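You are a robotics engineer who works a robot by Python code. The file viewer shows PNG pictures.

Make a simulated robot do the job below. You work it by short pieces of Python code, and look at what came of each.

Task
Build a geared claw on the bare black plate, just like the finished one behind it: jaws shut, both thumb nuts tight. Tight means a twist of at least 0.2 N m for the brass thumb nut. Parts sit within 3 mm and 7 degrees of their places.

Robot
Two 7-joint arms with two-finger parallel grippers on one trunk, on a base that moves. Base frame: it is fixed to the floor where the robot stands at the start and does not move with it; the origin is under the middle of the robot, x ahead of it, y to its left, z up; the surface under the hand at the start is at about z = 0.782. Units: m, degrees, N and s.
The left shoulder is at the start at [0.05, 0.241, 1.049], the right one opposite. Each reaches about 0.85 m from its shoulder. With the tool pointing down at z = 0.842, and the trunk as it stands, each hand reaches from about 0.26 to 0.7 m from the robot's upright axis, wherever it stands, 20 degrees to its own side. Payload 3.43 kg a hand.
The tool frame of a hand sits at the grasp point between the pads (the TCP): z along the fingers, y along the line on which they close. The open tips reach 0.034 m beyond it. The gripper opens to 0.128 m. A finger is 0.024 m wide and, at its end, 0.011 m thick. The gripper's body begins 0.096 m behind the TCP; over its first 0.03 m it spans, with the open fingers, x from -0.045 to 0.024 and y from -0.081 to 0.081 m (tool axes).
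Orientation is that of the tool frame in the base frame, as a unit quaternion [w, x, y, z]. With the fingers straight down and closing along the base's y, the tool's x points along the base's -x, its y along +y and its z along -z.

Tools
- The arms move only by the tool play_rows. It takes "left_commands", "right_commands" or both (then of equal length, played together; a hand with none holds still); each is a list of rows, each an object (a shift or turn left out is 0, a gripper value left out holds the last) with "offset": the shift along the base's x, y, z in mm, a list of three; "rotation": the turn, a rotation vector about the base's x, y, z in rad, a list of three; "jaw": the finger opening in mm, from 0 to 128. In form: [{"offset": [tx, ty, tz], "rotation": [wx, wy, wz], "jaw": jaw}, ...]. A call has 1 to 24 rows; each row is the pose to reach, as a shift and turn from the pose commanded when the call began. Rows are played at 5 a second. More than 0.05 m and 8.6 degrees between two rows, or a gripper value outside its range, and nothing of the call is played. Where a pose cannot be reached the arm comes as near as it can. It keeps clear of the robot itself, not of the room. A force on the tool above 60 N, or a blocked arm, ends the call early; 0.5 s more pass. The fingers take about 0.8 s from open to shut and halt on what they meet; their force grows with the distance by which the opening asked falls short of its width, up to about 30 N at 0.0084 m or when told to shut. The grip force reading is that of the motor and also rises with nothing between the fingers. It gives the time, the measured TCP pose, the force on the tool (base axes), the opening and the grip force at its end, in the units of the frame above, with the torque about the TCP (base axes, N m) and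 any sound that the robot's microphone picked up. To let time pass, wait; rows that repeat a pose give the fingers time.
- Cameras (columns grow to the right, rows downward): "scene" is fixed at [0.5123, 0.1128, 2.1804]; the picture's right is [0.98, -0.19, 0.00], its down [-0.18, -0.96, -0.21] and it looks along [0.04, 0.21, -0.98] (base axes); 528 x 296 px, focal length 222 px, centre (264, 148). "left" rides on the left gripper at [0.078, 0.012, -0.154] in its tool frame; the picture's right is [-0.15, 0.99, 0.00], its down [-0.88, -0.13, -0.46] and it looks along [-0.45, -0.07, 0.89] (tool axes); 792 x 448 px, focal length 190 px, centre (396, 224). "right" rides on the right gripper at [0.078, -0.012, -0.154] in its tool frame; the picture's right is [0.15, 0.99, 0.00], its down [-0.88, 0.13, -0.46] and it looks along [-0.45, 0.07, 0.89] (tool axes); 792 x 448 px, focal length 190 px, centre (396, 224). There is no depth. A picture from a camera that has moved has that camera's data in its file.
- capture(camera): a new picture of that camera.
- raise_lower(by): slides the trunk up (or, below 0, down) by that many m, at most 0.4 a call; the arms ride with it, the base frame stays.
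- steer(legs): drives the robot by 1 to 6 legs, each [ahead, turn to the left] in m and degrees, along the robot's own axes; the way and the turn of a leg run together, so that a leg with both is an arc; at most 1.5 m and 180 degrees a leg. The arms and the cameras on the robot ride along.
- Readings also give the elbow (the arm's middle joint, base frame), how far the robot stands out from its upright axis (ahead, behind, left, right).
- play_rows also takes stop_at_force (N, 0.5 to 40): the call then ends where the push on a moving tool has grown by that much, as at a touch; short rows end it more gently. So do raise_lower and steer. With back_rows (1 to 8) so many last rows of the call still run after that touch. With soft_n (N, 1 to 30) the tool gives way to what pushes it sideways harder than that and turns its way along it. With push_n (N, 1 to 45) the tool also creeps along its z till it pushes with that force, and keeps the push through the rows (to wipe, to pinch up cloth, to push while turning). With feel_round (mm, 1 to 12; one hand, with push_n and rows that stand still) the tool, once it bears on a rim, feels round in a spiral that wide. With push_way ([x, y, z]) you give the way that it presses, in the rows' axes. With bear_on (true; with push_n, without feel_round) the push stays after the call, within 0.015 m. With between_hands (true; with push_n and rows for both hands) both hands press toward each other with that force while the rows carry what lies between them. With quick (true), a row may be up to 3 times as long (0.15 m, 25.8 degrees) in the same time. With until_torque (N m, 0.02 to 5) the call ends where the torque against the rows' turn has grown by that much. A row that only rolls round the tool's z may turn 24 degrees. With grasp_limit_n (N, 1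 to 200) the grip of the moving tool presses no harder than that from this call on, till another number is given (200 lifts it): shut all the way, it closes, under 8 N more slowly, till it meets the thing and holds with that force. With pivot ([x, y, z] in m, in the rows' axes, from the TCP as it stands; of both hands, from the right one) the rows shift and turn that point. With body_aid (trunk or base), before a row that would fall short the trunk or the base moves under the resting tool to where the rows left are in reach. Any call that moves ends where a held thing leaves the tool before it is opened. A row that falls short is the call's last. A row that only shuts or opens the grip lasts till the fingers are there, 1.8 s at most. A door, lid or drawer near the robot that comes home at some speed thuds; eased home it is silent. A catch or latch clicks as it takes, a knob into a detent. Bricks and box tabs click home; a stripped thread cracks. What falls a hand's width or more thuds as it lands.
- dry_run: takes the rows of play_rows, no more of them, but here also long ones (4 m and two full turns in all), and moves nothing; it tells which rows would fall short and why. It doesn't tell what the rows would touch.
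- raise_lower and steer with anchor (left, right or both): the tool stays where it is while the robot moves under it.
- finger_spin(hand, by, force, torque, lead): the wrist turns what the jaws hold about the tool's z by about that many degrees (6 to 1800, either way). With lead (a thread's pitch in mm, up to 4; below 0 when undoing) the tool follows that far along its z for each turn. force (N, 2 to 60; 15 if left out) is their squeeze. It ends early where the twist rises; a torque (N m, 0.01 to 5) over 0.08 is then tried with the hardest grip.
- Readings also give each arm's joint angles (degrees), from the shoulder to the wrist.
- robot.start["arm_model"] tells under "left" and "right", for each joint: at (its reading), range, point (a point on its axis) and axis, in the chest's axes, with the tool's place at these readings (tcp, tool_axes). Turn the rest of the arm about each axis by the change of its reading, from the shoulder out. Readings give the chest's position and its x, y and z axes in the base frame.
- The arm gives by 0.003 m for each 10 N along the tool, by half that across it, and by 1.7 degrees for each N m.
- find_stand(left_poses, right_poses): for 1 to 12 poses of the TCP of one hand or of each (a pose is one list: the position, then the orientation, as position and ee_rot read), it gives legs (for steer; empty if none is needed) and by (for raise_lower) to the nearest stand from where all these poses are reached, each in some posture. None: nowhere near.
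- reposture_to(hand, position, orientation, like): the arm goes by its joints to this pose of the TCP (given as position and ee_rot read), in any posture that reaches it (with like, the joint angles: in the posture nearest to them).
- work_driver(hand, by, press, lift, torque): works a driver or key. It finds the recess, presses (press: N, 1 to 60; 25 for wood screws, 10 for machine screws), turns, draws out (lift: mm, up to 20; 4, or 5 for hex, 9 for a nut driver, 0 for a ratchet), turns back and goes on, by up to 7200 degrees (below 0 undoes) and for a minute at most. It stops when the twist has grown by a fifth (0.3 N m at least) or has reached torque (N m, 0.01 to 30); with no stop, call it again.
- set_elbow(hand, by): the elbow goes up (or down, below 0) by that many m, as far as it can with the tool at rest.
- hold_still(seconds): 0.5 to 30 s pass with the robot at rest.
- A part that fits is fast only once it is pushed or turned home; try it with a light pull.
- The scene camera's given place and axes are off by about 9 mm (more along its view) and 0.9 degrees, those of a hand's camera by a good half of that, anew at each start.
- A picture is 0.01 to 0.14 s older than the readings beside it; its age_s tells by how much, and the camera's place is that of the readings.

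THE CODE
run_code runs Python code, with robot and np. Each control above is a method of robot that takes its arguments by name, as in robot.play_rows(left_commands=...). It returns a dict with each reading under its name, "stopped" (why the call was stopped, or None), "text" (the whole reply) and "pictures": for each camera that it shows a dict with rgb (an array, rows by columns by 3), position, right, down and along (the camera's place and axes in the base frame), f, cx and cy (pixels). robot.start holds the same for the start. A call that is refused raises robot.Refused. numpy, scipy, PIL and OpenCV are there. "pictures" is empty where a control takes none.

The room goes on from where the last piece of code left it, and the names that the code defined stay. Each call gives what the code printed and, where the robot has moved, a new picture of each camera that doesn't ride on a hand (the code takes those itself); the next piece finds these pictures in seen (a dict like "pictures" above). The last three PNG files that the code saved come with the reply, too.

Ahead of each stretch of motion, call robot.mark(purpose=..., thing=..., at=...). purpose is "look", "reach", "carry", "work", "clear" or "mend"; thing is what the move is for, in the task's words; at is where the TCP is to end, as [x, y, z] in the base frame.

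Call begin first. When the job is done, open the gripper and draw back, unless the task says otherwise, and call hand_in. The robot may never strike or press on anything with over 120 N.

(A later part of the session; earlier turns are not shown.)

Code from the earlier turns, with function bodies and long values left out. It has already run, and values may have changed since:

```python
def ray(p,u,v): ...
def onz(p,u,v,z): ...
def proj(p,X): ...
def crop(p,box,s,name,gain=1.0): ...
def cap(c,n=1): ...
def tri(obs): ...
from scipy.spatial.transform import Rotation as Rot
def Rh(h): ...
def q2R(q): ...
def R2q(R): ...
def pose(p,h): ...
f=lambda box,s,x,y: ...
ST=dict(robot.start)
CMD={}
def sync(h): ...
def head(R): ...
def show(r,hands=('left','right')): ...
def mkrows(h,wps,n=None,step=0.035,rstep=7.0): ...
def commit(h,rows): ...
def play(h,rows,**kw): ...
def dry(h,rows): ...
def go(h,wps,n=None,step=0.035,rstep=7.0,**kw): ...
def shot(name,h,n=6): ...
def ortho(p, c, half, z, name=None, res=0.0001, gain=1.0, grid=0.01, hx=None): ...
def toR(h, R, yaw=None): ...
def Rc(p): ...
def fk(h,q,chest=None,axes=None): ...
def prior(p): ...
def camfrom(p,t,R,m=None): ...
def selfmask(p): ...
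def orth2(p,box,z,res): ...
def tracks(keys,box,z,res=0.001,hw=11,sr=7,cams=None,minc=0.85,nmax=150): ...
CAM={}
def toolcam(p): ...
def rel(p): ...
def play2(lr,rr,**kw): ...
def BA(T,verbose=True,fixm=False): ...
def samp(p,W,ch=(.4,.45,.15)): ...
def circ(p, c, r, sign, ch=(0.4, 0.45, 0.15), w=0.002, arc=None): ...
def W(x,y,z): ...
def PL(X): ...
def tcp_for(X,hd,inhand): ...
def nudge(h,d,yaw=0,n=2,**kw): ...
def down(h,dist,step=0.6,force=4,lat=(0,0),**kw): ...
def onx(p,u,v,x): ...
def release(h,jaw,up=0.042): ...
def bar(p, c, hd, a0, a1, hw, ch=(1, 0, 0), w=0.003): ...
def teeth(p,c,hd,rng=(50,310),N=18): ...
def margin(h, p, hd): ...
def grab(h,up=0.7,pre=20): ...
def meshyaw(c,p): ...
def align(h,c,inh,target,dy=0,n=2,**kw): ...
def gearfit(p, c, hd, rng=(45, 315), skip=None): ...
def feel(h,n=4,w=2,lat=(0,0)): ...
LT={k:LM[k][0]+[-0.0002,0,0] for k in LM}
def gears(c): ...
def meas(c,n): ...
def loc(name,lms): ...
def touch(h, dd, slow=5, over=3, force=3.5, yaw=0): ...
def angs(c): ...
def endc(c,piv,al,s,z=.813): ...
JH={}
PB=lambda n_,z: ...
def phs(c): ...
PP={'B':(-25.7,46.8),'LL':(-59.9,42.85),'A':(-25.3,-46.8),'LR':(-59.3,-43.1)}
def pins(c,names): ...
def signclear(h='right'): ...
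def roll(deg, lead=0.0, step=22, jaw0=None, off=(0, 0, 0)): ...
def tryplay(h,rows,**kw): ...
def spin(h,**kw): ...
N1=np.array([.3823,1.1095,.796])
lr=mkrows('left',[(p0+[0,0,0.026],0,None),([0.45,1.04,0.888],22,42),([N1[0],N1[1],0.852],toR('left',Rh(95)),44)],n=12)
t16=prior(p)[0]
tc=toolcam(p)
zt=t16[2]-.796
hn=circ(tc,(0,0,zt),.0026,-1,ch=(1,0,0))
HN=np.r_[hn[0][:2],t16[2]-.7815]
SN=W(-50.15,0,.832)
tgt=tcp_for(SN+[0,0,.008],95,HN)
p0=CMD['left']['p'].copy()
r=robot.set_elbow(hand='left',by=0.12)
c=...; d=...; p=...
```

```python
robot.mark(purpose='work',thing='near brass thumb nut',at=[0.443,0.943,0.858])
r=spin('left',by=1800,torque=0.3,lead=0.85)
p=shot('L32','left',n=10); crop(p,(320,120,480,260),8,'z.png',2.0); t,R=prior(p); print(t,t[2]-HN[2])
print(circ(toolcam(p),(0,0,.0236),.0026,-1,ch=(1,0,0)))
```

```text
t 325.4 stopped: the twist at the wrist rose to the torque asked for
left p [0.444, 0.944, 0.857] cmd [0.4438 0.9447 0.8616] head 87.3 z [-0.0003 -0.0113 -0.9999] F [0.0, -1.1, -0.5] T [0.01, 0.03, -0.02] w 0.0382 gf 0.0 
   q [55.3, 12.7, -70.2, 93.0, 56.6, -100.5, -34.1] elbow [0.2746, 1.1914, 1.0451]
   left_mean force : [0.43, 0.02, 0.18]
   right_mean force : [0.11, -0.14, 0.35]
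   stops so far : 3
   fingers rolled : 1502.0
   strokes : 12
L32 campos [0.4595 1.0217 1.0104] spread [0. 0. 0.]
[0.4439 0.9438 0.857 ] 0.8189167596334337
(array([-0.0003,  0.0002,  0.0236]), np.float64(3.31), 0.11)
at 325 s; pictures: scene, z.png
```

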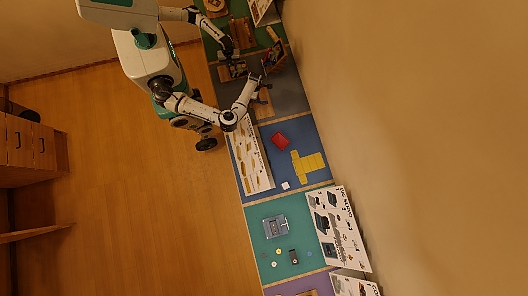

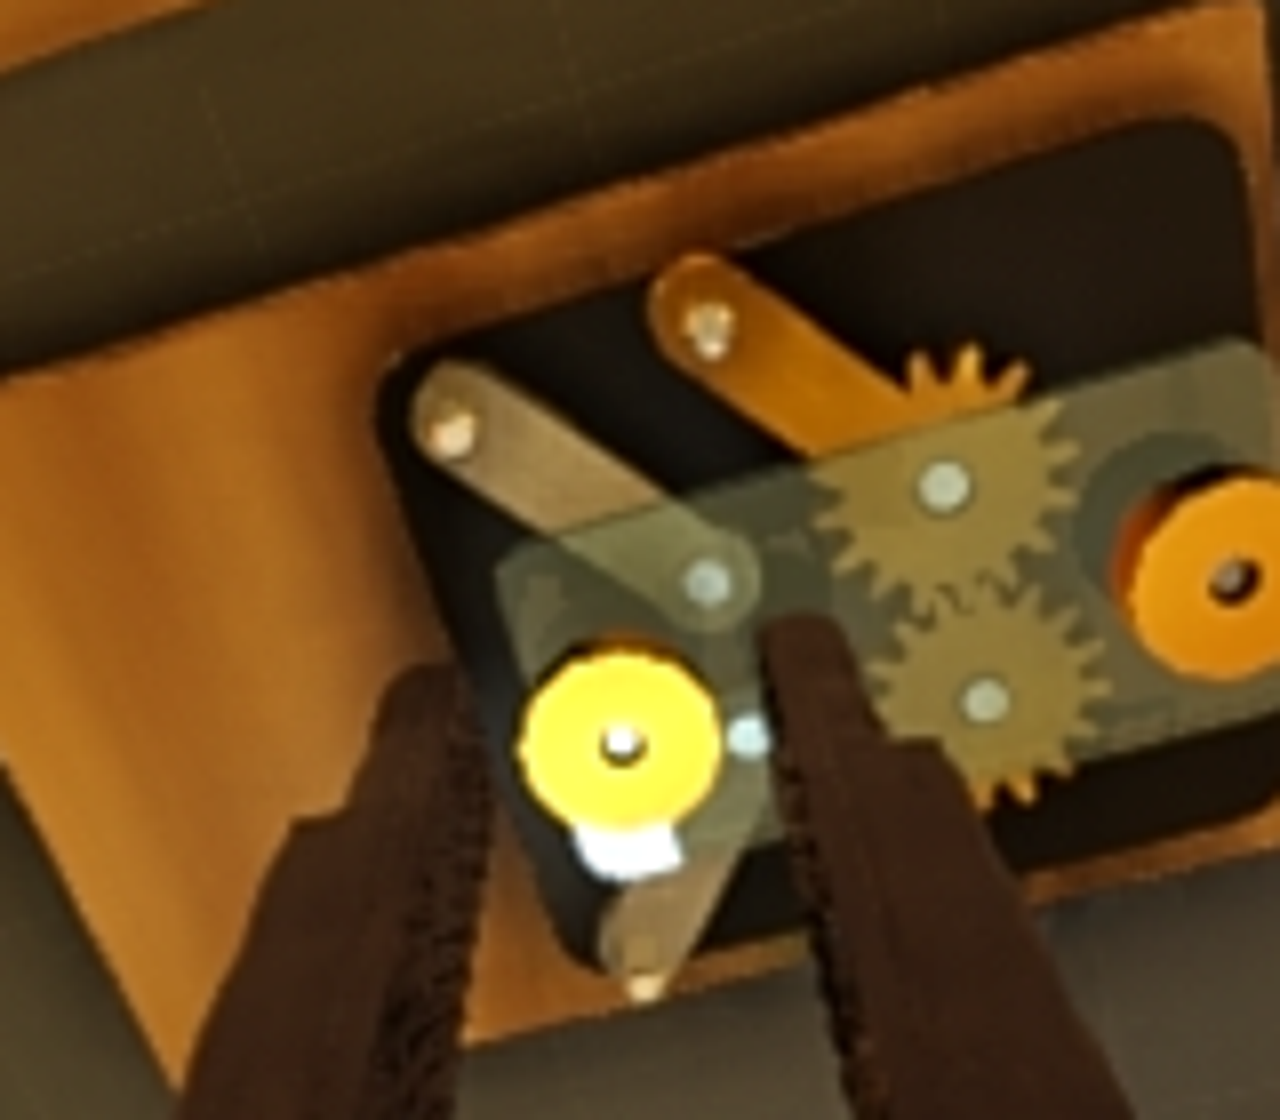

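```python
robot.mark(purpose='clear',thing='near brass thumb nut',at=[0.37,1.21,0.93])
p0=CMD['left']['p'].copy()
lr=mkrows('left',[(p0+[0,0,0.028],0,None),([0.41,1.06,0.91],-25,None),([0.37,1.21,0.93],toR('left',Rh(20)),None)],n=13)
if dry('left',lr).startswith('every'): play('left',lr)
p=shot('L33','left'); crop(p,(0,0,792,448),2,'l.png',1.6)
p=shot('R41','right'); c=CAM['R41']=camfrom(p,*prior(p)); chb=(-.3,0,1)
j1=circ(c,JH['b1'],.003,-1,ch=(0,0,1)); j2=circ(c,JH['b2'],.003,-1,ch=(0,0,1)); bj=bar(c,j2[0],154.2,.015,.045,.007,ch=(-.5,0,1)); print(j1,j2,bj,np.linalg.norm(j1[0]-j2[0]))
ortho(c,(0.58,0.745),0.075,.806,'o.png',res=0.000125,gain=1.7,hx=0.07);
```

```text
dry: every row is in reach
t 328.4 stopped: None
left p [0.3688, 1.2088, 0.9314] cmd [0.37 1.21 0.93] head 19.9 z [ 0.0059  0.001  -1.    ] F [0.8, 0.9, 0.7] T [0.04, 0.01, 0.02] w 0.0382 gf 0.0 
   q [61.1, 62.0, -64.7, 116.0, 77.6, -94.9, -122.1] elbow [0.12, 1.3777, 1.1464]
   left joints allow a turn about the tool's z of : [50.0, -300.0]
   stops so far : 3
L33 campos [0.4447 1.2245 1.0862] spread [0. 0. 0.]
R41 campos [0.6401 0.6755 1.0216] spread [0. 0. 0.]
(array([0.6335, 0.6842, 0.8102]), np.float64(3.01), 0.04) (array([0.5992, 0.6854, 0.8104]), np.float64(3.02), 0.04) {'hd_via_centre': np.float64(154.13), 'hd_edges': np.float64(154.36), 'width': np.float64(14.49)} 0.034363375148210556
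at 328 s; pictures: scene, l.png, o.png
```

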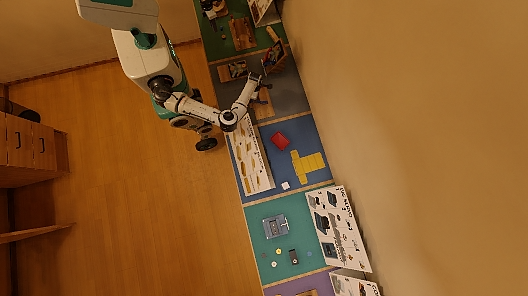

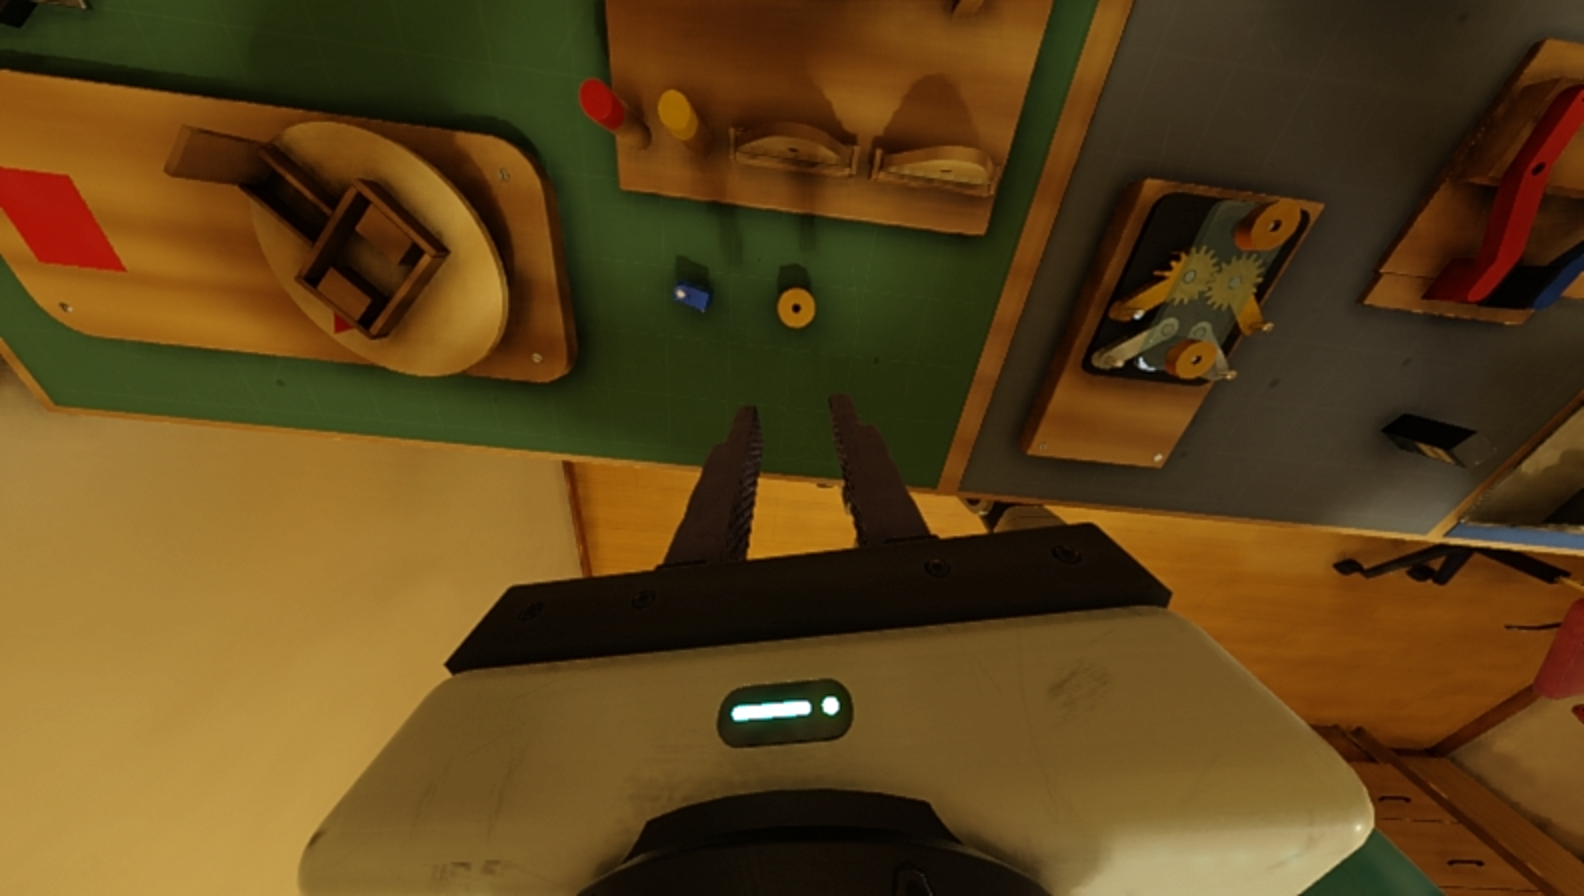

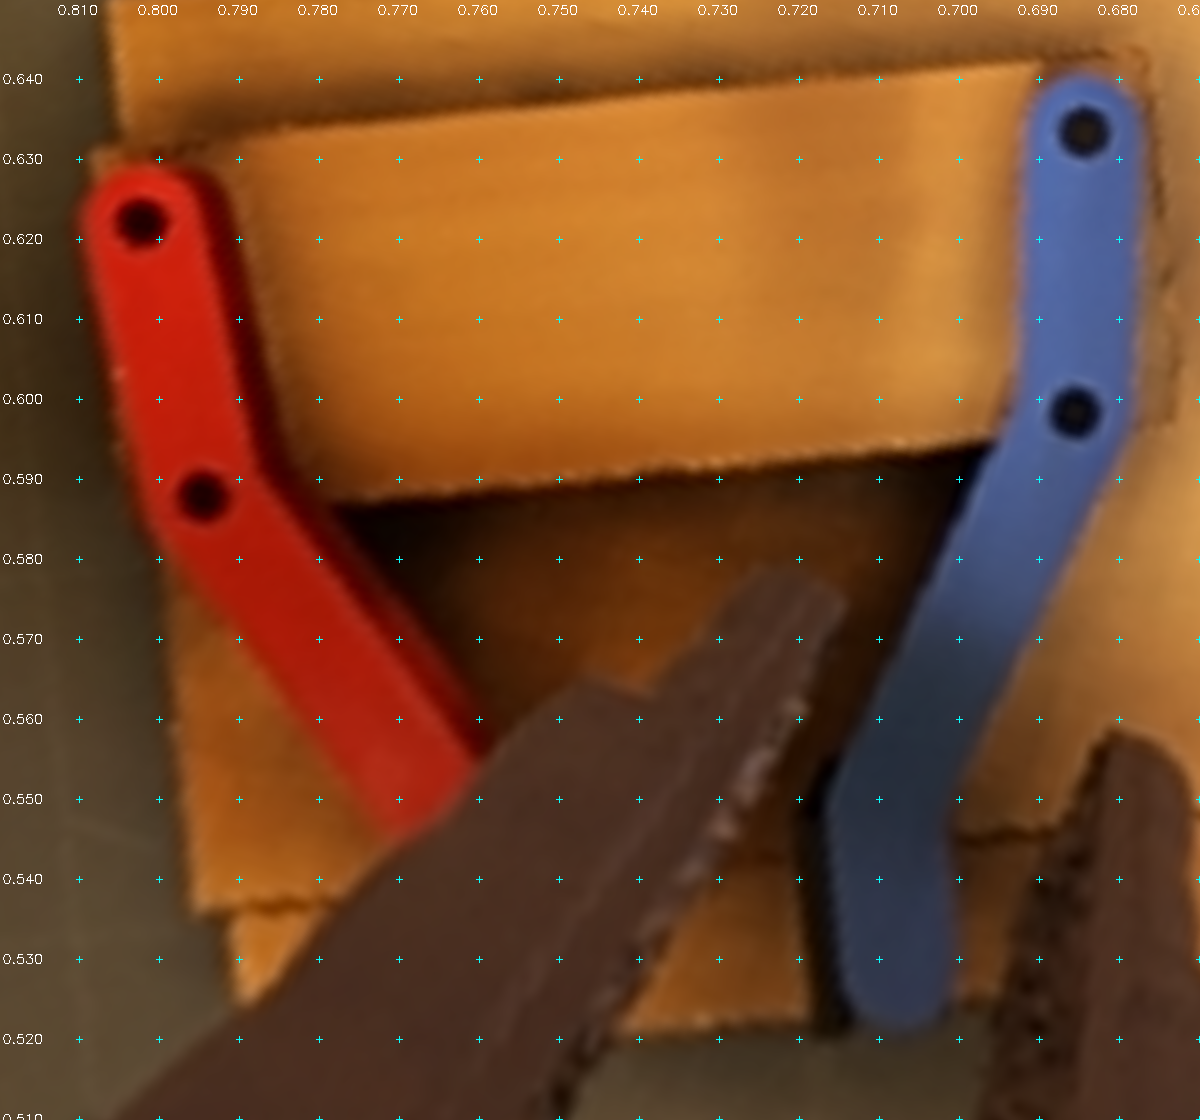

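```python
hdJb=154.25-180; tg=tcp_for(np.r_[j2[0][:2],.835],hdJb,(.038,0,0))
robot.mark(purpose='reach',thing='blue jaw',at=[float(x) for x in tg])
go('right',[(CMD['right']['p']+tg-c['T'],toR('right',Rh(hdJb)),26)],n=5); print(signclear())
grab('right',0,19)
p=shot('R42','right'); t42,R42=prior(p); zj=t42[2]-.8103; tc=toolcam(p); print(t42,R42[:,2])
def jholes(p,s,ch):
    tc=toolcam(p); a=circ(tc,(.0693,-s*.0139,zj),.003,-1,ch=ch); b=circ(tc,(.038,0,zj),.003,-1,ch=ch); print(a,b,np.linalg.norm(a[0]-b[0])); return a[0]+[0,0,.006],b[0]+[0,0,.006]
J1,J2=jholes(p,1,(0,0,1)); crop(p,(330,110,470,250),8,'z.png',1.3)
```

```text
t 329.9 stopped: None
right p [0.5655, 0.7022, 0.8349] cmd [0.5654 0.7013 0.8343] head -26.0 z [-0.0015  0.0024 -1.    ] F [-0.3, -0.3, -0.1] T [0.01, 0.0, 0.03] w 0.0269 gf 0.2 
   q [81.0, 44.4, -103.4, 90.2, -96.8, 70.4, 86.1] elbow [0.4061, 0.4681, 1.1741]
   right joints allow a turn about the tool's z of : [80.0, -250.0]
   stops so far : 3
0.08974272884037333
t 331.0 stopped: None
right p [0.5655, 0.7022, 0.8348] cmd [0.5654 0.7013 0.8343] head -25.5 z [-0.002   0.0004 -1.    ] F [0.0, 1.0, -1.2] T [-0.01, -0.03, -0.02] w 0.0128 gf 30.4 
   q [81.0, 44.4, -103.4, 90.2, -96.8, 70.4, 85.6] elbow [0.4061, 0.4681, 1.1741]
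   left_mean force : [-0.05, 0.19, -0.1]
   right_mean force : [-0.09, -0.19, -0.15]
   right joints allow a turn about the tool's z of : [80.0, -250.0]
   stops so far : 3
R42 campos [0.6401 0.6792 0.9899] spread [0. 0. 0.]
[0.5652 0.7024 0.8354] [-0.0027  0.0007 -1.    ]
(array([ 0.0692, -0.0143,  0.0251]), np.float64(3.06), 0.09) (array([ 0.0379, -0.0003,  0.0251]), np.float64(3.1), 0.06) 0.034291763194609
at 331 s; pictures: scene, z.png
```

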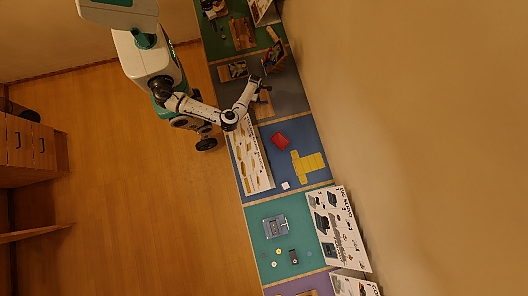

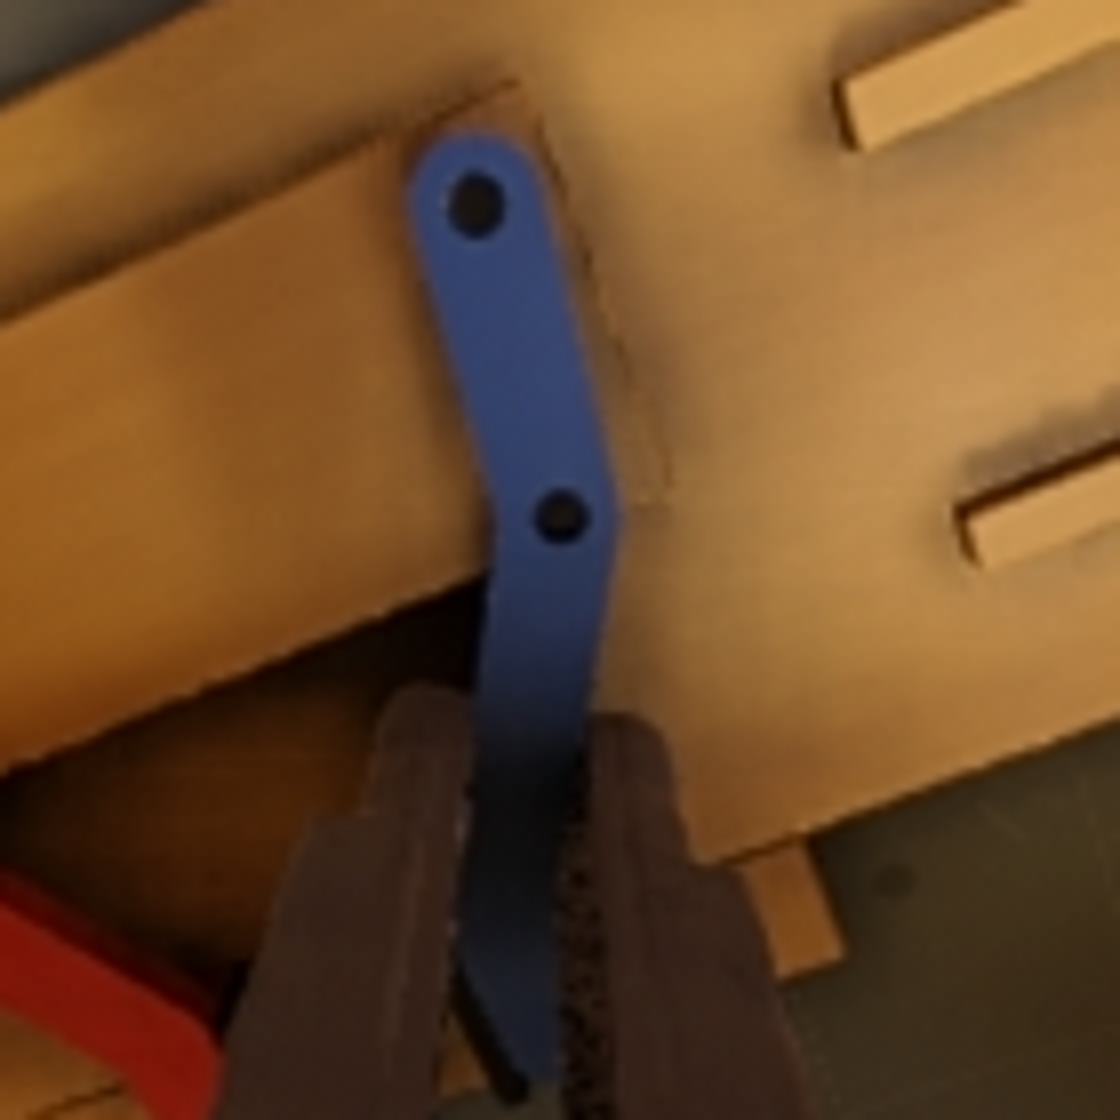

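```python
def jawpose(P1,P2):
    hd=np.degrees(np.arctan2(*(P1-P2)[[1,0]]))+np.degrees(np.arctan2(*(J1-J2)[[1,0]]))
    return tcp_for((P1+P2)/2,hd,(J1+J2)/2),hd
P1,P2=W(*PP['A'],.825),W(*PP['LR'],.825); tgt,hdj=jawpose(P1,P2); print(tgt,hdj)
robot.mark(purpose='carry',thing='blue jaw',at=[float(tgt[0]),float(tgt[1]),0.844])
p0=CMD['right']['p'].copy(); R_=toR('right',Rh(hdj))
rr=mkrows('right',[(p0+[-0.003,0.004,0.04],0,None),([0.47,0.81,0.89],R_/2,None),(tgt+[0.003,-0.016,0.014],R_,None)],n=14)
if dry('right',rr).startswith('every'):
    play('right',rr)
    p=shot('R43','right',n=10); crop(p,(310,100,460,240),8,'z.png',1.6)
    J1,J2=jholes(p,1,(-.6,0,1))
    c=loc('R43',['pL','pR']); o_=pins(c,['A','LR','B','LL']); print(np.linalg.norm(o_['A']-o_['LR']))
```

```text
[0.4036 0.9151 0.8561] -24.81242204476908
dry: every row is in reach
t 334.3 stopped: None
right p [0.4066, 0.9, 0.8712] cmd [0.4066 0.8991 0.8701] head -25.1 z [ 0.0035 -0.0028 -1.    ] F [0.3, -0.1, -0.5] T [0.01, 0.03, 0.02] w 0.0128 gf 30.2 
   q [82.9, 17.0, -102.4, 104.4, -100.4, 78.0, 126.8] elbow [0.4484, 0.6121, 1.1759]
   right joints allow a turn about the tool's z of : [50.0, -300.0]
   stops so far : 3
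R43 campos [0.4836 0.8777 1.0261] spread [0. 0. 0.]
(array([ 0.0694, -0.0142,  0.0251]), np.float64(2.93), 0.08) (array([ 0.0379, -0.0002,  0.0251]), np.float64(3.03), 0.06) 0.034404268721784696
R43 [('pL', array([ 0.03, -0.  ])), ('pR', array([0.  , 0.01]))] 
  dt [-1.15 -0.23 -0.05] T [0.4062 0.8997 0.8714] T-cmd [-0.38  0.53  1.29] head -25.03 [ 0.0005 -0.0033]
A pin [-25.27 -47.26] (np.float64(2.56), 0.46) end [-24.96 -47.09] (np.float64(6.97), 0.19)
LR pin [-58.53 -43.54] (np.float64(3.83), 0.38) end [-57.23 -42.27] (np.float64(7.45), 0.37)
B pin [-25.61  45.72] (np.float64(2.96), 0.28) end [-25.56  47.36] (np.float64(7.08), 0.62)
LL pin [-59.43  42.08] (np.float64(3.08), 0.3) end [-61.45  45.47] (np.float64(5.65), 0.59)
33.46471579955348
at 334 s; pictures: scene, z.png
```

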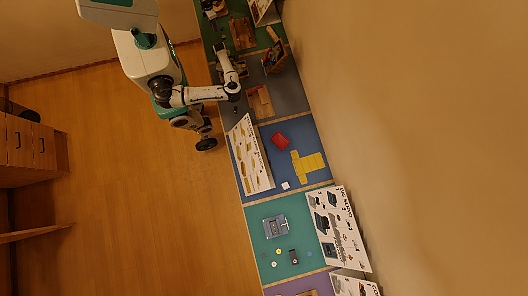

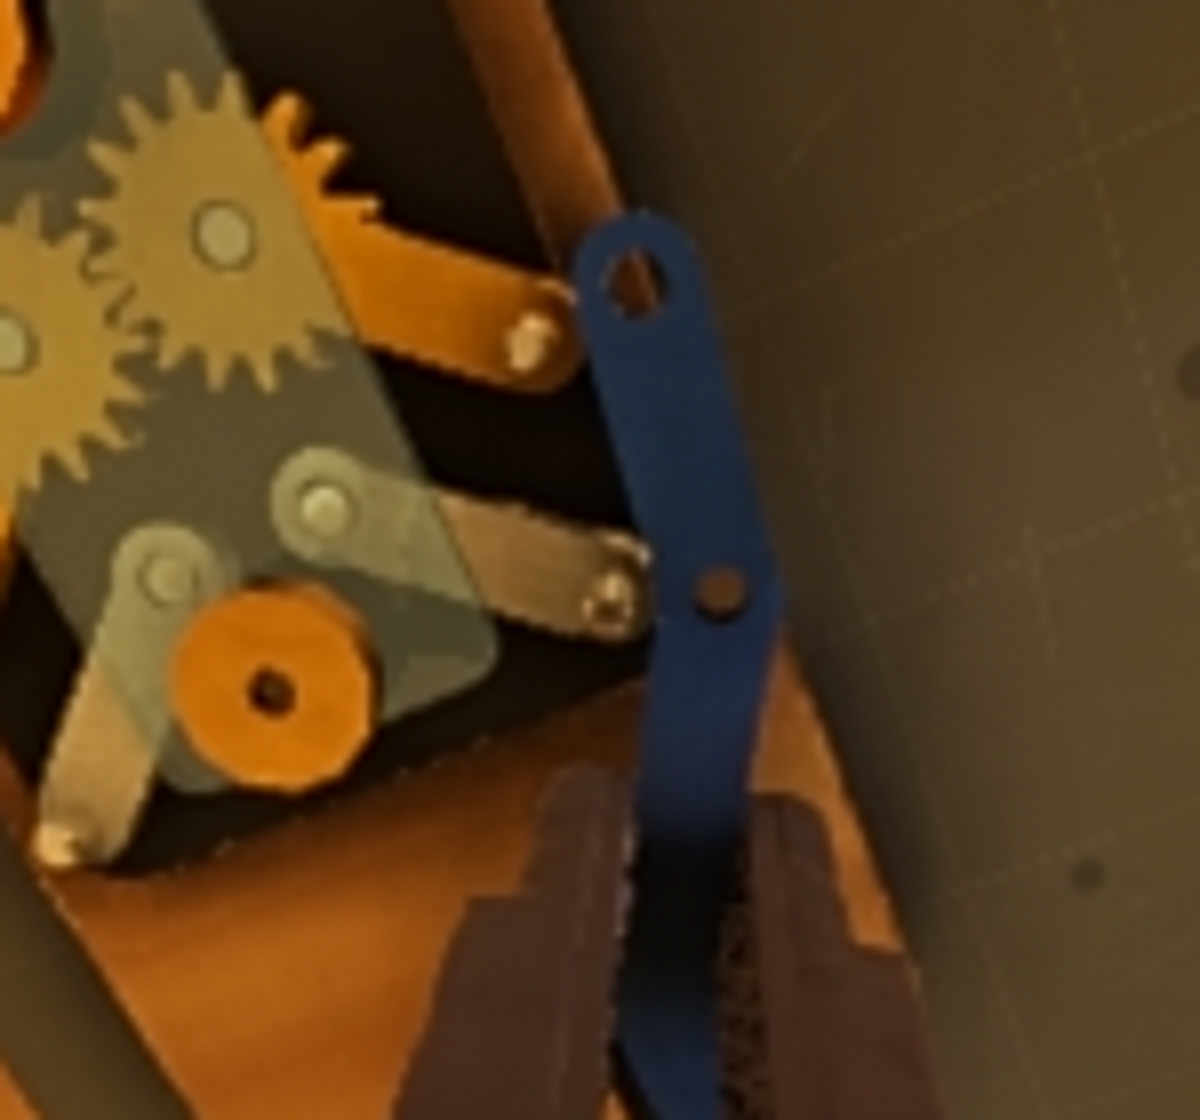

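```python
for k in ('R29','R43'):
    print(k,'A',bar(CAM[k],W(-0.3,-16.15,.813),-123.4,.024,.036,.007),'LR',bar(CAM[k],W(-33.95,-12.3,.813),-123.8,.026,.036,.007))
PP['A']=(-25.25,-46.95); PP['LR']=(-59.25,-43.2); P1,P2=W(*PP['A'],.825),W(*PP['LR'],.825)
def jawerr(c):
    a,b=c['T']+c['TR']@J1,c['T']+c['TR']@J2
    dy=np.degrees(np.arctan2(*(P1-P2)[[1,0]])-np.arctan2(*(a-b)[[1,0]])); print('hole1-pin',((a-P1)*1e3).round(2),'hole2-pin',((b-P2)*1e3).round(2),'yaw fix %.2f'%dy); return ((a+b-P1-P2)/2*1e3),dy
c=CAM['R43']; d,dy=jawerr(c)
Rn=Rot.from_euler('z',dy,degrees=True).as_matrix()@c['TR']; dd=((P1+P2)/2+[0,0,.0028]-(c['T']+Rn@((J1+J2)/2)))
p0=CMD['right']['p'].copy()
go('right',[(p0+dd*[.9,.9,.5],dy,None),(p0+dd,dy,None)],n=5)
p=shot('R44','right',n=10); crop(p,(310,100,460,240),8,'z.png',1.8)
c=loc('R44',['pL','pR']); d,dy=jawerr(c)
print('A',bar(c,W(-0.3,-16.15,.813),-123.4,.021,.028,.007),'lR post',PL(circ(c,LT['lR'],.0032,1,ch=(0,0,1))[0]))
```

```text
R29 A {'hd_via_centre': np.float64(-123.35), 'hd_edges': np.float64(-123.87), 'width': np.float64(13.85)} LR {'hd_via_centre': np.float64(-123.77), 'hd_edges': np.float64(-122.9), 'width': np.float64(13.83)}
R43 A {'hd_via_centre': np.float64(-123.8), 'hd_edges': np.float64(-123.32), 'width': np.float64(13.92)} LR {'hd_via_centre': np.float64(-123.85), 'hd_edges': np.float64(-121.81), 'width': np.float64(14.36)}
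hole1-pin [  2.65 -15.84  15.38] hole2-pin [  2.46 -15.71  15.36] yaw fix 0.21
t 335.6 stopped: None
right p [0.4056, 0.9161, 0.8581] cmd [0.404  0.9147 0.8576] head -24.5 z [ 0. -0. -1.] F [-0.3, 0.1, 1.0] T [0.01, -0.01, -0.02] w 0.0128 gf 30.1 
   q [81.2, 13.8, -102.9, 100.9, -101.4, 77.2, 126.4] elbow [0.4474, 0.6268, 1.1655]
   right joints allow a turn about the tool's z of : [60.0, -300.0]
   stops so far : 3
R44 campos [0.4792 0.8938 1.0124] spread [0. 0. 0.]
R44 [('pL', array([-0.05,  0.01])), ('pR', array([ 0.05, -0.  ]))] 
  dt [-0.49 -0.15 -0.06] T [0.4041 0.9156 0.858 ] T-cmd [0.06 0.93 0.44] head -24.47 [-0.001  -0.0021]
hole1-pin [0.59 0.85 1.84] hole2-pin [0.39 0.65 1.88] yaw fix -0.35
A {'hd_via_centre': np.float64(-123.67), 'hd_edges': np.float64(-123.05), 'width': np.float64(13.63)} lR post [-34.1584 -11.8549]
at 336 s; pictures: scene, z.png
```

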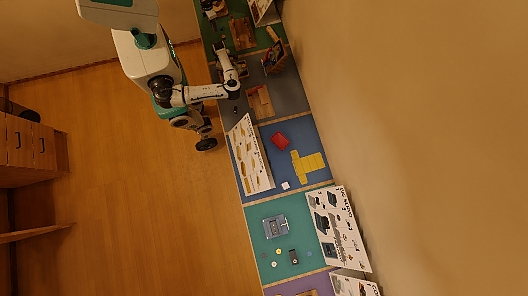

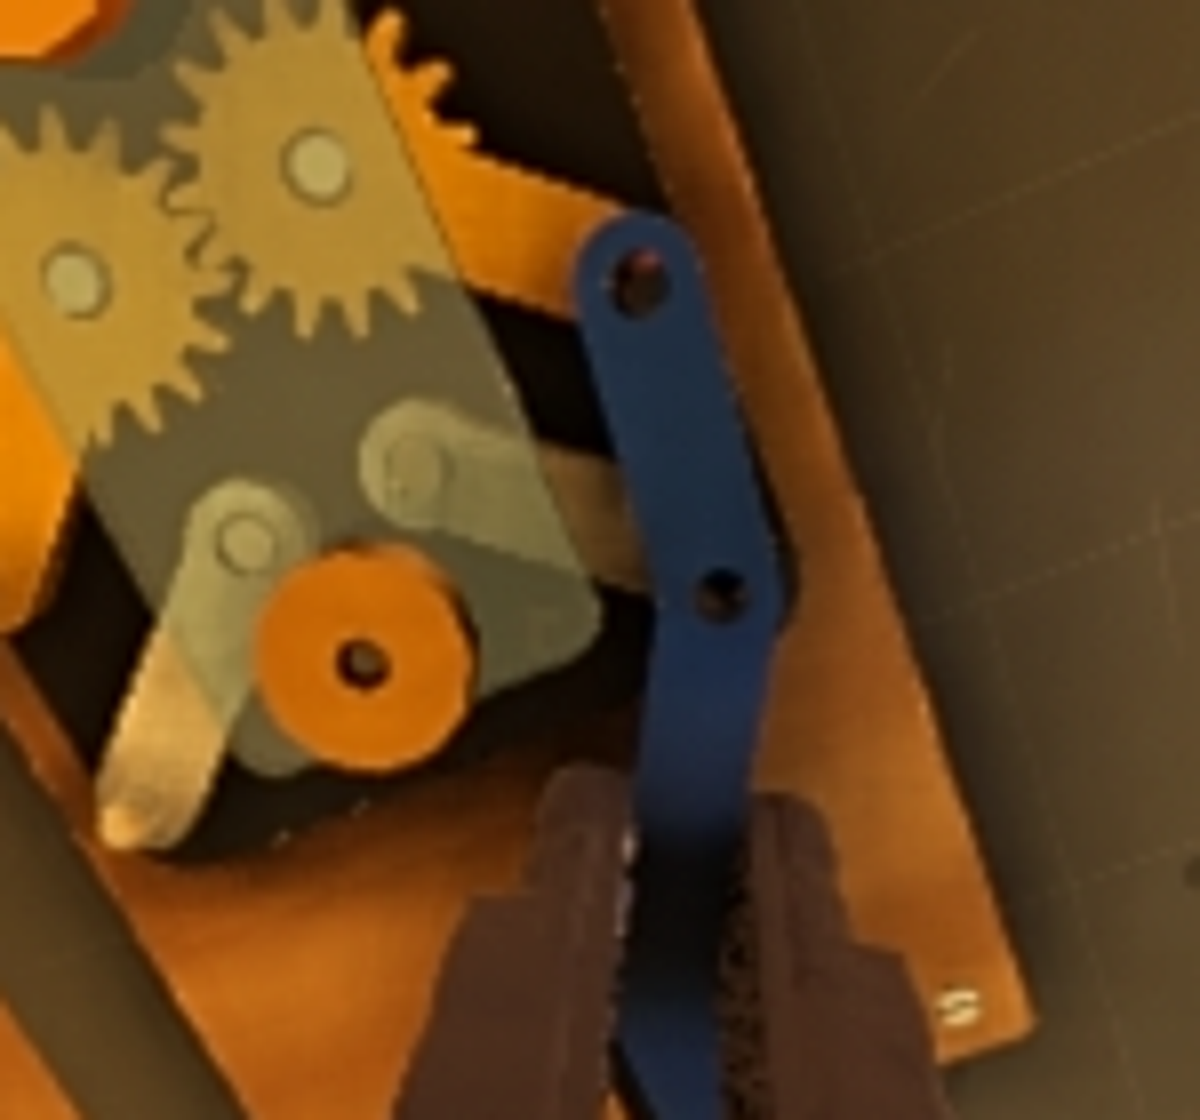

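```python
nudge('right',[-d[0]*.8,-d[1]*.8,-0.7],n=1)
p=shot('R45','right',n=10); c=loc('R45',['pL','pR']); d,dy=jawerr(c)
if np.linalg.norm(d[:2])<0.8:
    down('right',16.5,step=0.7,lat=-d[:2]*.7,force=3)
    p=shot('R46','right',n=10); c=loc('R46',['pL','pR']); d,dy=jawerr(c)
crop(p,(310,100,460,240),8,'z.png',1.8)
p=shot('L34','left'); crop(p,(500,80,700,260),6,'l.png',2)
```

```text
t 336.2 stopped: None
right p [0.403, 0.9146, 0.8568] cmd [0.4036 0.9141 0.8569] head -24.5 z [ 0. -0. -1.] F [-0.8, 0.8, -0.7] T [0.0, 0.01, -0.02] w 0.0128 gf 29.3 
   q [81.1, 13.9, -103.0, 101.2, -101.6, 77.1, 126.6] elbow [0.4459, 0.6255, 1.1666]
   right joints allow a turn about the tool's z of : [60.0, -300.0]
   stops so far : 3
R45 campos [0.4771 0.8941 1.0123] spread [0. 0. 0.]
R45 [('pL', array([-0.02, -0.01])), ('pR', array([0.  , 0.02]))] 
  dt [ 0.41 -0.6  -0.02] T [0.4028 0.9147 0.8573] T-cmd [-0.77  0.56  0.44] head -24.50 [-0.0007 -0.0009]
hole1-pin [-0.63 -0.12  1.13] hole2-pin [-0.83 -0.31  1.16] yaw fix -0.32
t 340.1 stopped: stopped in row 17 (right hand): the force on the tool changed by as much as was asked; the commanded pose now lies on the row's line, as far along as the tool got
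right p [0.4028, 0.9155, 0.847] cmd [0.4041 0.9143 0.847 ] head -24.5 z [ 0. -0. -1.] F [0.2, -0.3, 0.6] T [0.0, 0.02, -0.01] w 0.0128 gf 29.8 
   q [80.1, 13.6, -103.6, 100.3, -102.6, 76.4, 126.4] elbow [0.4416, 0.6312, 1.1589]
   right joints allow a turn about the tool's z of : [50.0, -300.0]
   stops so far : 3
   stopped in row 17 (right hand) : the force on the tool changed by as much as was asked; the commanded pose now lies on the row's line, as far along as the tool got
R46 campos [0.4787 0.8947 1.0027] spread [0. 0. 0.]
R46 [('pL', array([-0.06, -0.01])), ('pR', array([0.07, 0.03]))] 
  dt [-0.14 -0.77 -0.05] T [0.403  0.9151 0.8476] T-cmd [-1.16  0.87  0.62] head -24.48 [-0.0006 -0.0018]
hole1-pin [-0.5   0.33 -8.53] hole2-pin [-0.7   0.13 -8.51] yaw fix -0.34
L34 campos [0.4446 1.2247 1.0864] spread [0. 0. 0.]
at 340 s; pictures: scene, z.png, l.png
```

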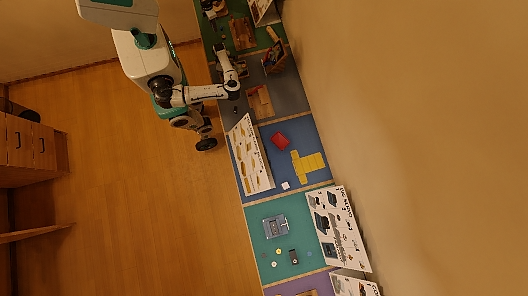

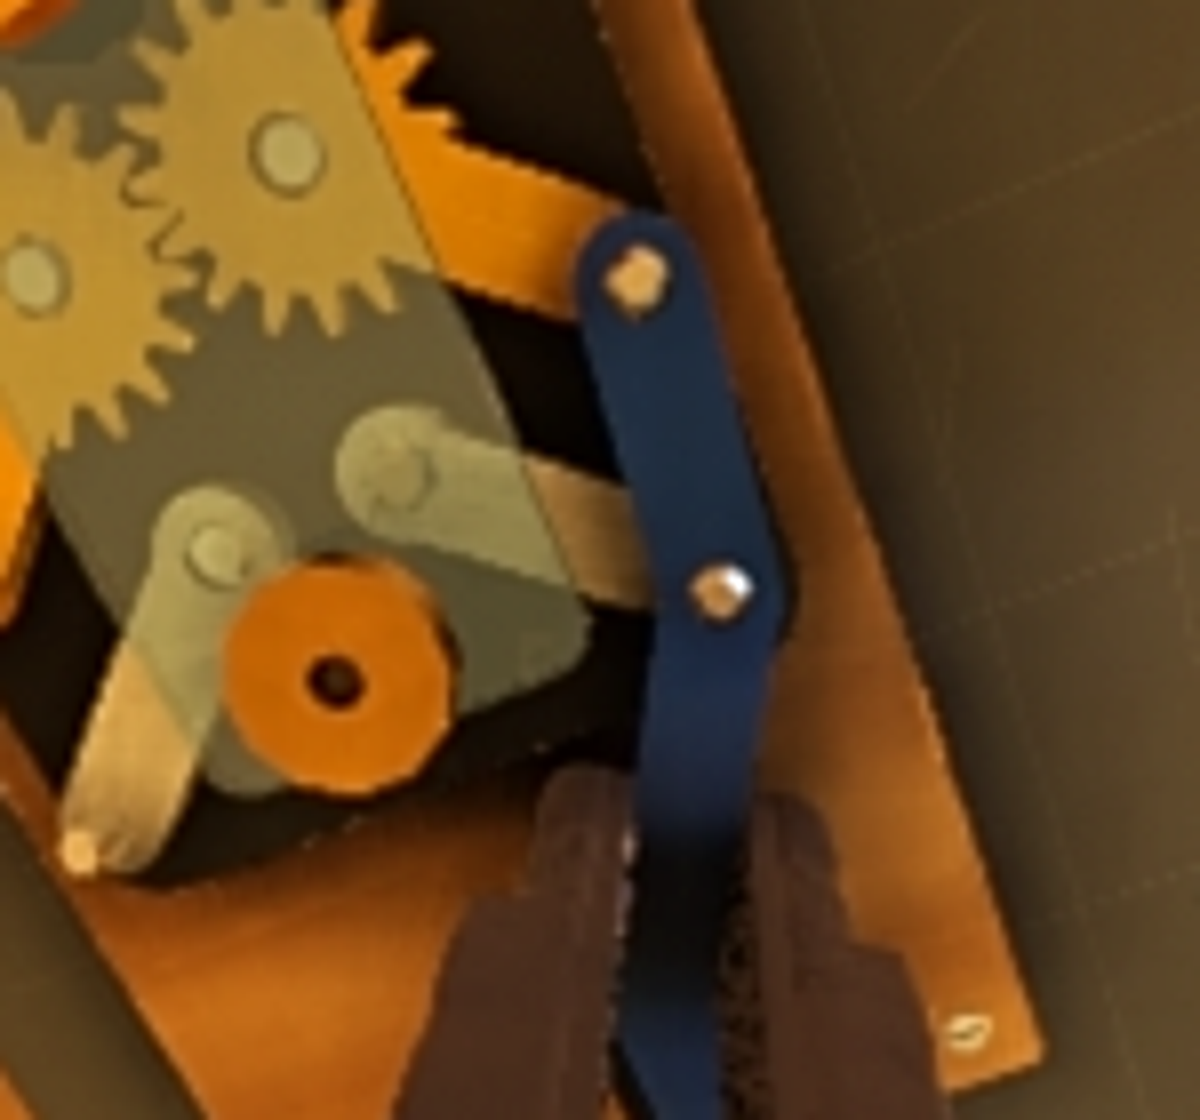

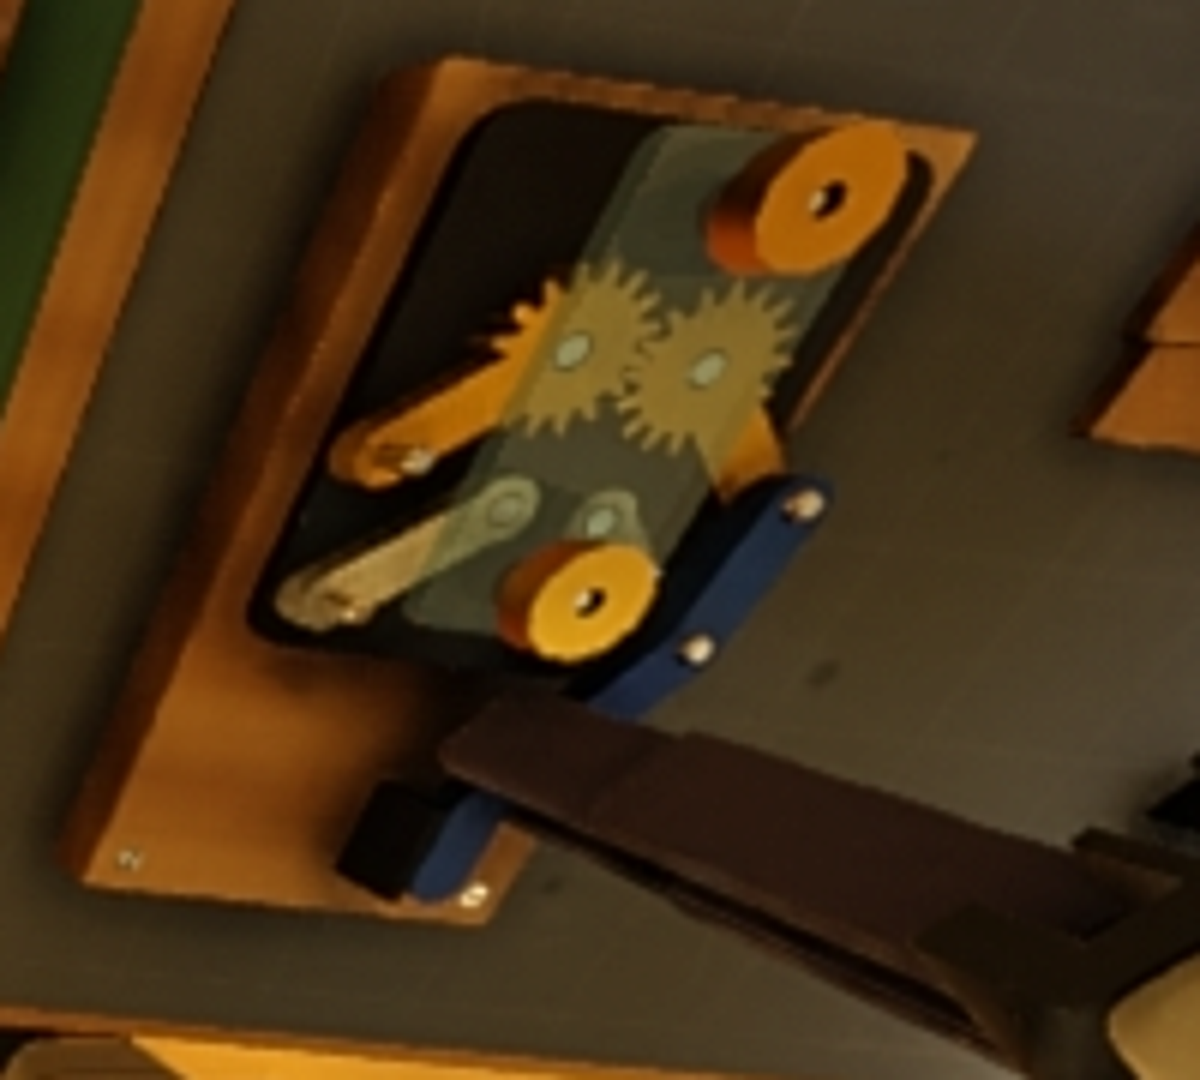

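```python
robot.mark(purpose='clear',thing='blue jaw',at=[0.404,0.914,0.885])
release('right',20,0.04)
p=shot('R47','right',n=10); c=loc('R47',['pL','pR']); ortho(c,(0.45,0.942),0.062,.822,'o.png',res=0.00015,gain=1.7,hx=0.1); o_=pins(c,['A','LR','B','LL'])
print('B',bar(c,W(-0.5,16.0,.813),136,.024,.036,.007),'LL',bar(c,W(-34.4,12.2,.813),135.5,.026,.036,.007))
p=shot('L35','left'); crop(p,(500,80,700,260),6,'l.png',2)
br_=bar(CAM['R12'],JH['r2'],217,.012,.045,.007,ch=(1,-1.5,0)); print(br_)
hdJr=36.8; gr=tcp_for(JH['r2'],hdJr,(.038,0,0)); print(gr,margin('right',gr,hdJr))
robot.mark(purpose='reach',thing='red jaw',at=[float(gr[0]),float(gr[1]),0.835])
rr=mkrows('right',[([0.48,0.85,0.892],30,24),([gr[0],gr[1],0.862],toR('right',Rh(hdJr)),27)],n=12)
if dry('right',rr).startswith('every'):
    play('right',rr)
    p=shot('R48','right'); c=CAM['R48']=camfrom(p,*prior(p)); crop(p,(0,0,792,448),2,'r.png',1.4)
    j1=circ(c,JH['r1'],.003,-1,ch=(1,0,0)); j2=circ(c,JH['r2'],.003,-1,ch=(1,0,0)); bj=bar(c,j2[0],217,.015,.045,.007,ch=(1,-1.5,0)); print(j1,j2,bj,np.linalg.norm(j1[0]-j2[0]))
```

```text
t 342.2 stopped: None
right p [0.4051, 0.9144, 0.8873] cmd [0.4041 0.9143 0.887 ] head -24.5 z [ 0. -0. -1.] F [0.8, 0.6, 0.1] T [0.02, 0.02, 0.0] w 0.0198 gf 0.2 
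   q [83.8, 14.6, -100.3, 103.0, -98.6, 80.0, 126.7] elbow [0.4467, 0.6256, 1.1796]
   right joints allow a turn about the tool's z of : [60.0, -300.0]
   stops so far : 3
R47 campos [0.4794 0.8925 1.0424] spread [0. 0. 0.]
R47 [('pL', array([-0.05, -0.12])), ('pR', array([0.04, 0.07]))] 
  dt [-0.36 -0.05  0.16] T [0.4042 0.9145 0.8879] T-cmd [0.05 0.26 0.9 ] head -24.47 [-0.0003 -0.0008]
A pin [-24.86 -46.64] (np.float64(2.89), 0.32) end [-28.   -48.46] (np.float64(6.06), 0.42)
LR pin [-58.9  -43.33] (np.float64(2.89), 0.13) end [-55.56 -43.04] (np.float64(7.85), 0.57)
B pin [-25.82  46.37] (np.float64(2.26), 0.34) end [-25.9   46.76] (np.float64(6.74), 0.4)
LL pin [-59.81  42.88] (np.float64(2.2), 0.11) end [-60.98  43.78] (np.float64(5.93), 0.5)
B {'hd_via_centre': np.float64(134.74), 'hd_edges': np.float64(136.41), 'width': np.float64(14.03)} LL {'hd_via_centre': np.float64(134.83), 'hd_edges': np.float64(136.54), 'width': np.float64(14.09)}
L35 campos [0.4447 1.2247 1.0864] spread [0. 0. 0.]
{'hd_via_centre': np.float64(216.86), 'hd_edges': np.float64(216.75), 'width': np.float64(14.48)}
[0.5582 0.7688 0.8104] 1
dry: every row is in reach
t 345.0 stopped: None
right p [0.5571, 0.7681, 0.8616] cmd [0.5582 0.7688 0.862 ] head 36.7 z [-0.0013  0.0038 -1.    ] F [-0.1, -0.6, 0.7] T [0.01, 0.03, 0.03] w 0.0255 gf 0.1 
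   q [83.6, 36.0, -102.3, 89.9, -95.2, 73.8, 30.8] elbow [0.4278, 0.5077, 1.1827]
   right joints allow a turn about the tool's z of : [140.0, -200.0]
   stops so far : 3
R48 campos [0.6118 0.8241 1.016 ] spread [0. 0. 0.]
(array([0.6222, 0.7999, 0.8103]), np.float64(2.87), 0.06) (array([0.589 , 0.7924, 0.8104]), np.float64(2.84), 0.04) {'hd_via_centre': np.float64(216.6), 'hd_edges': np.float64(216.34), 'width': np.float64(14.31)} 0.03408965580148842
at 345 s; pictures: scene, o.png, l.png, r.png
```

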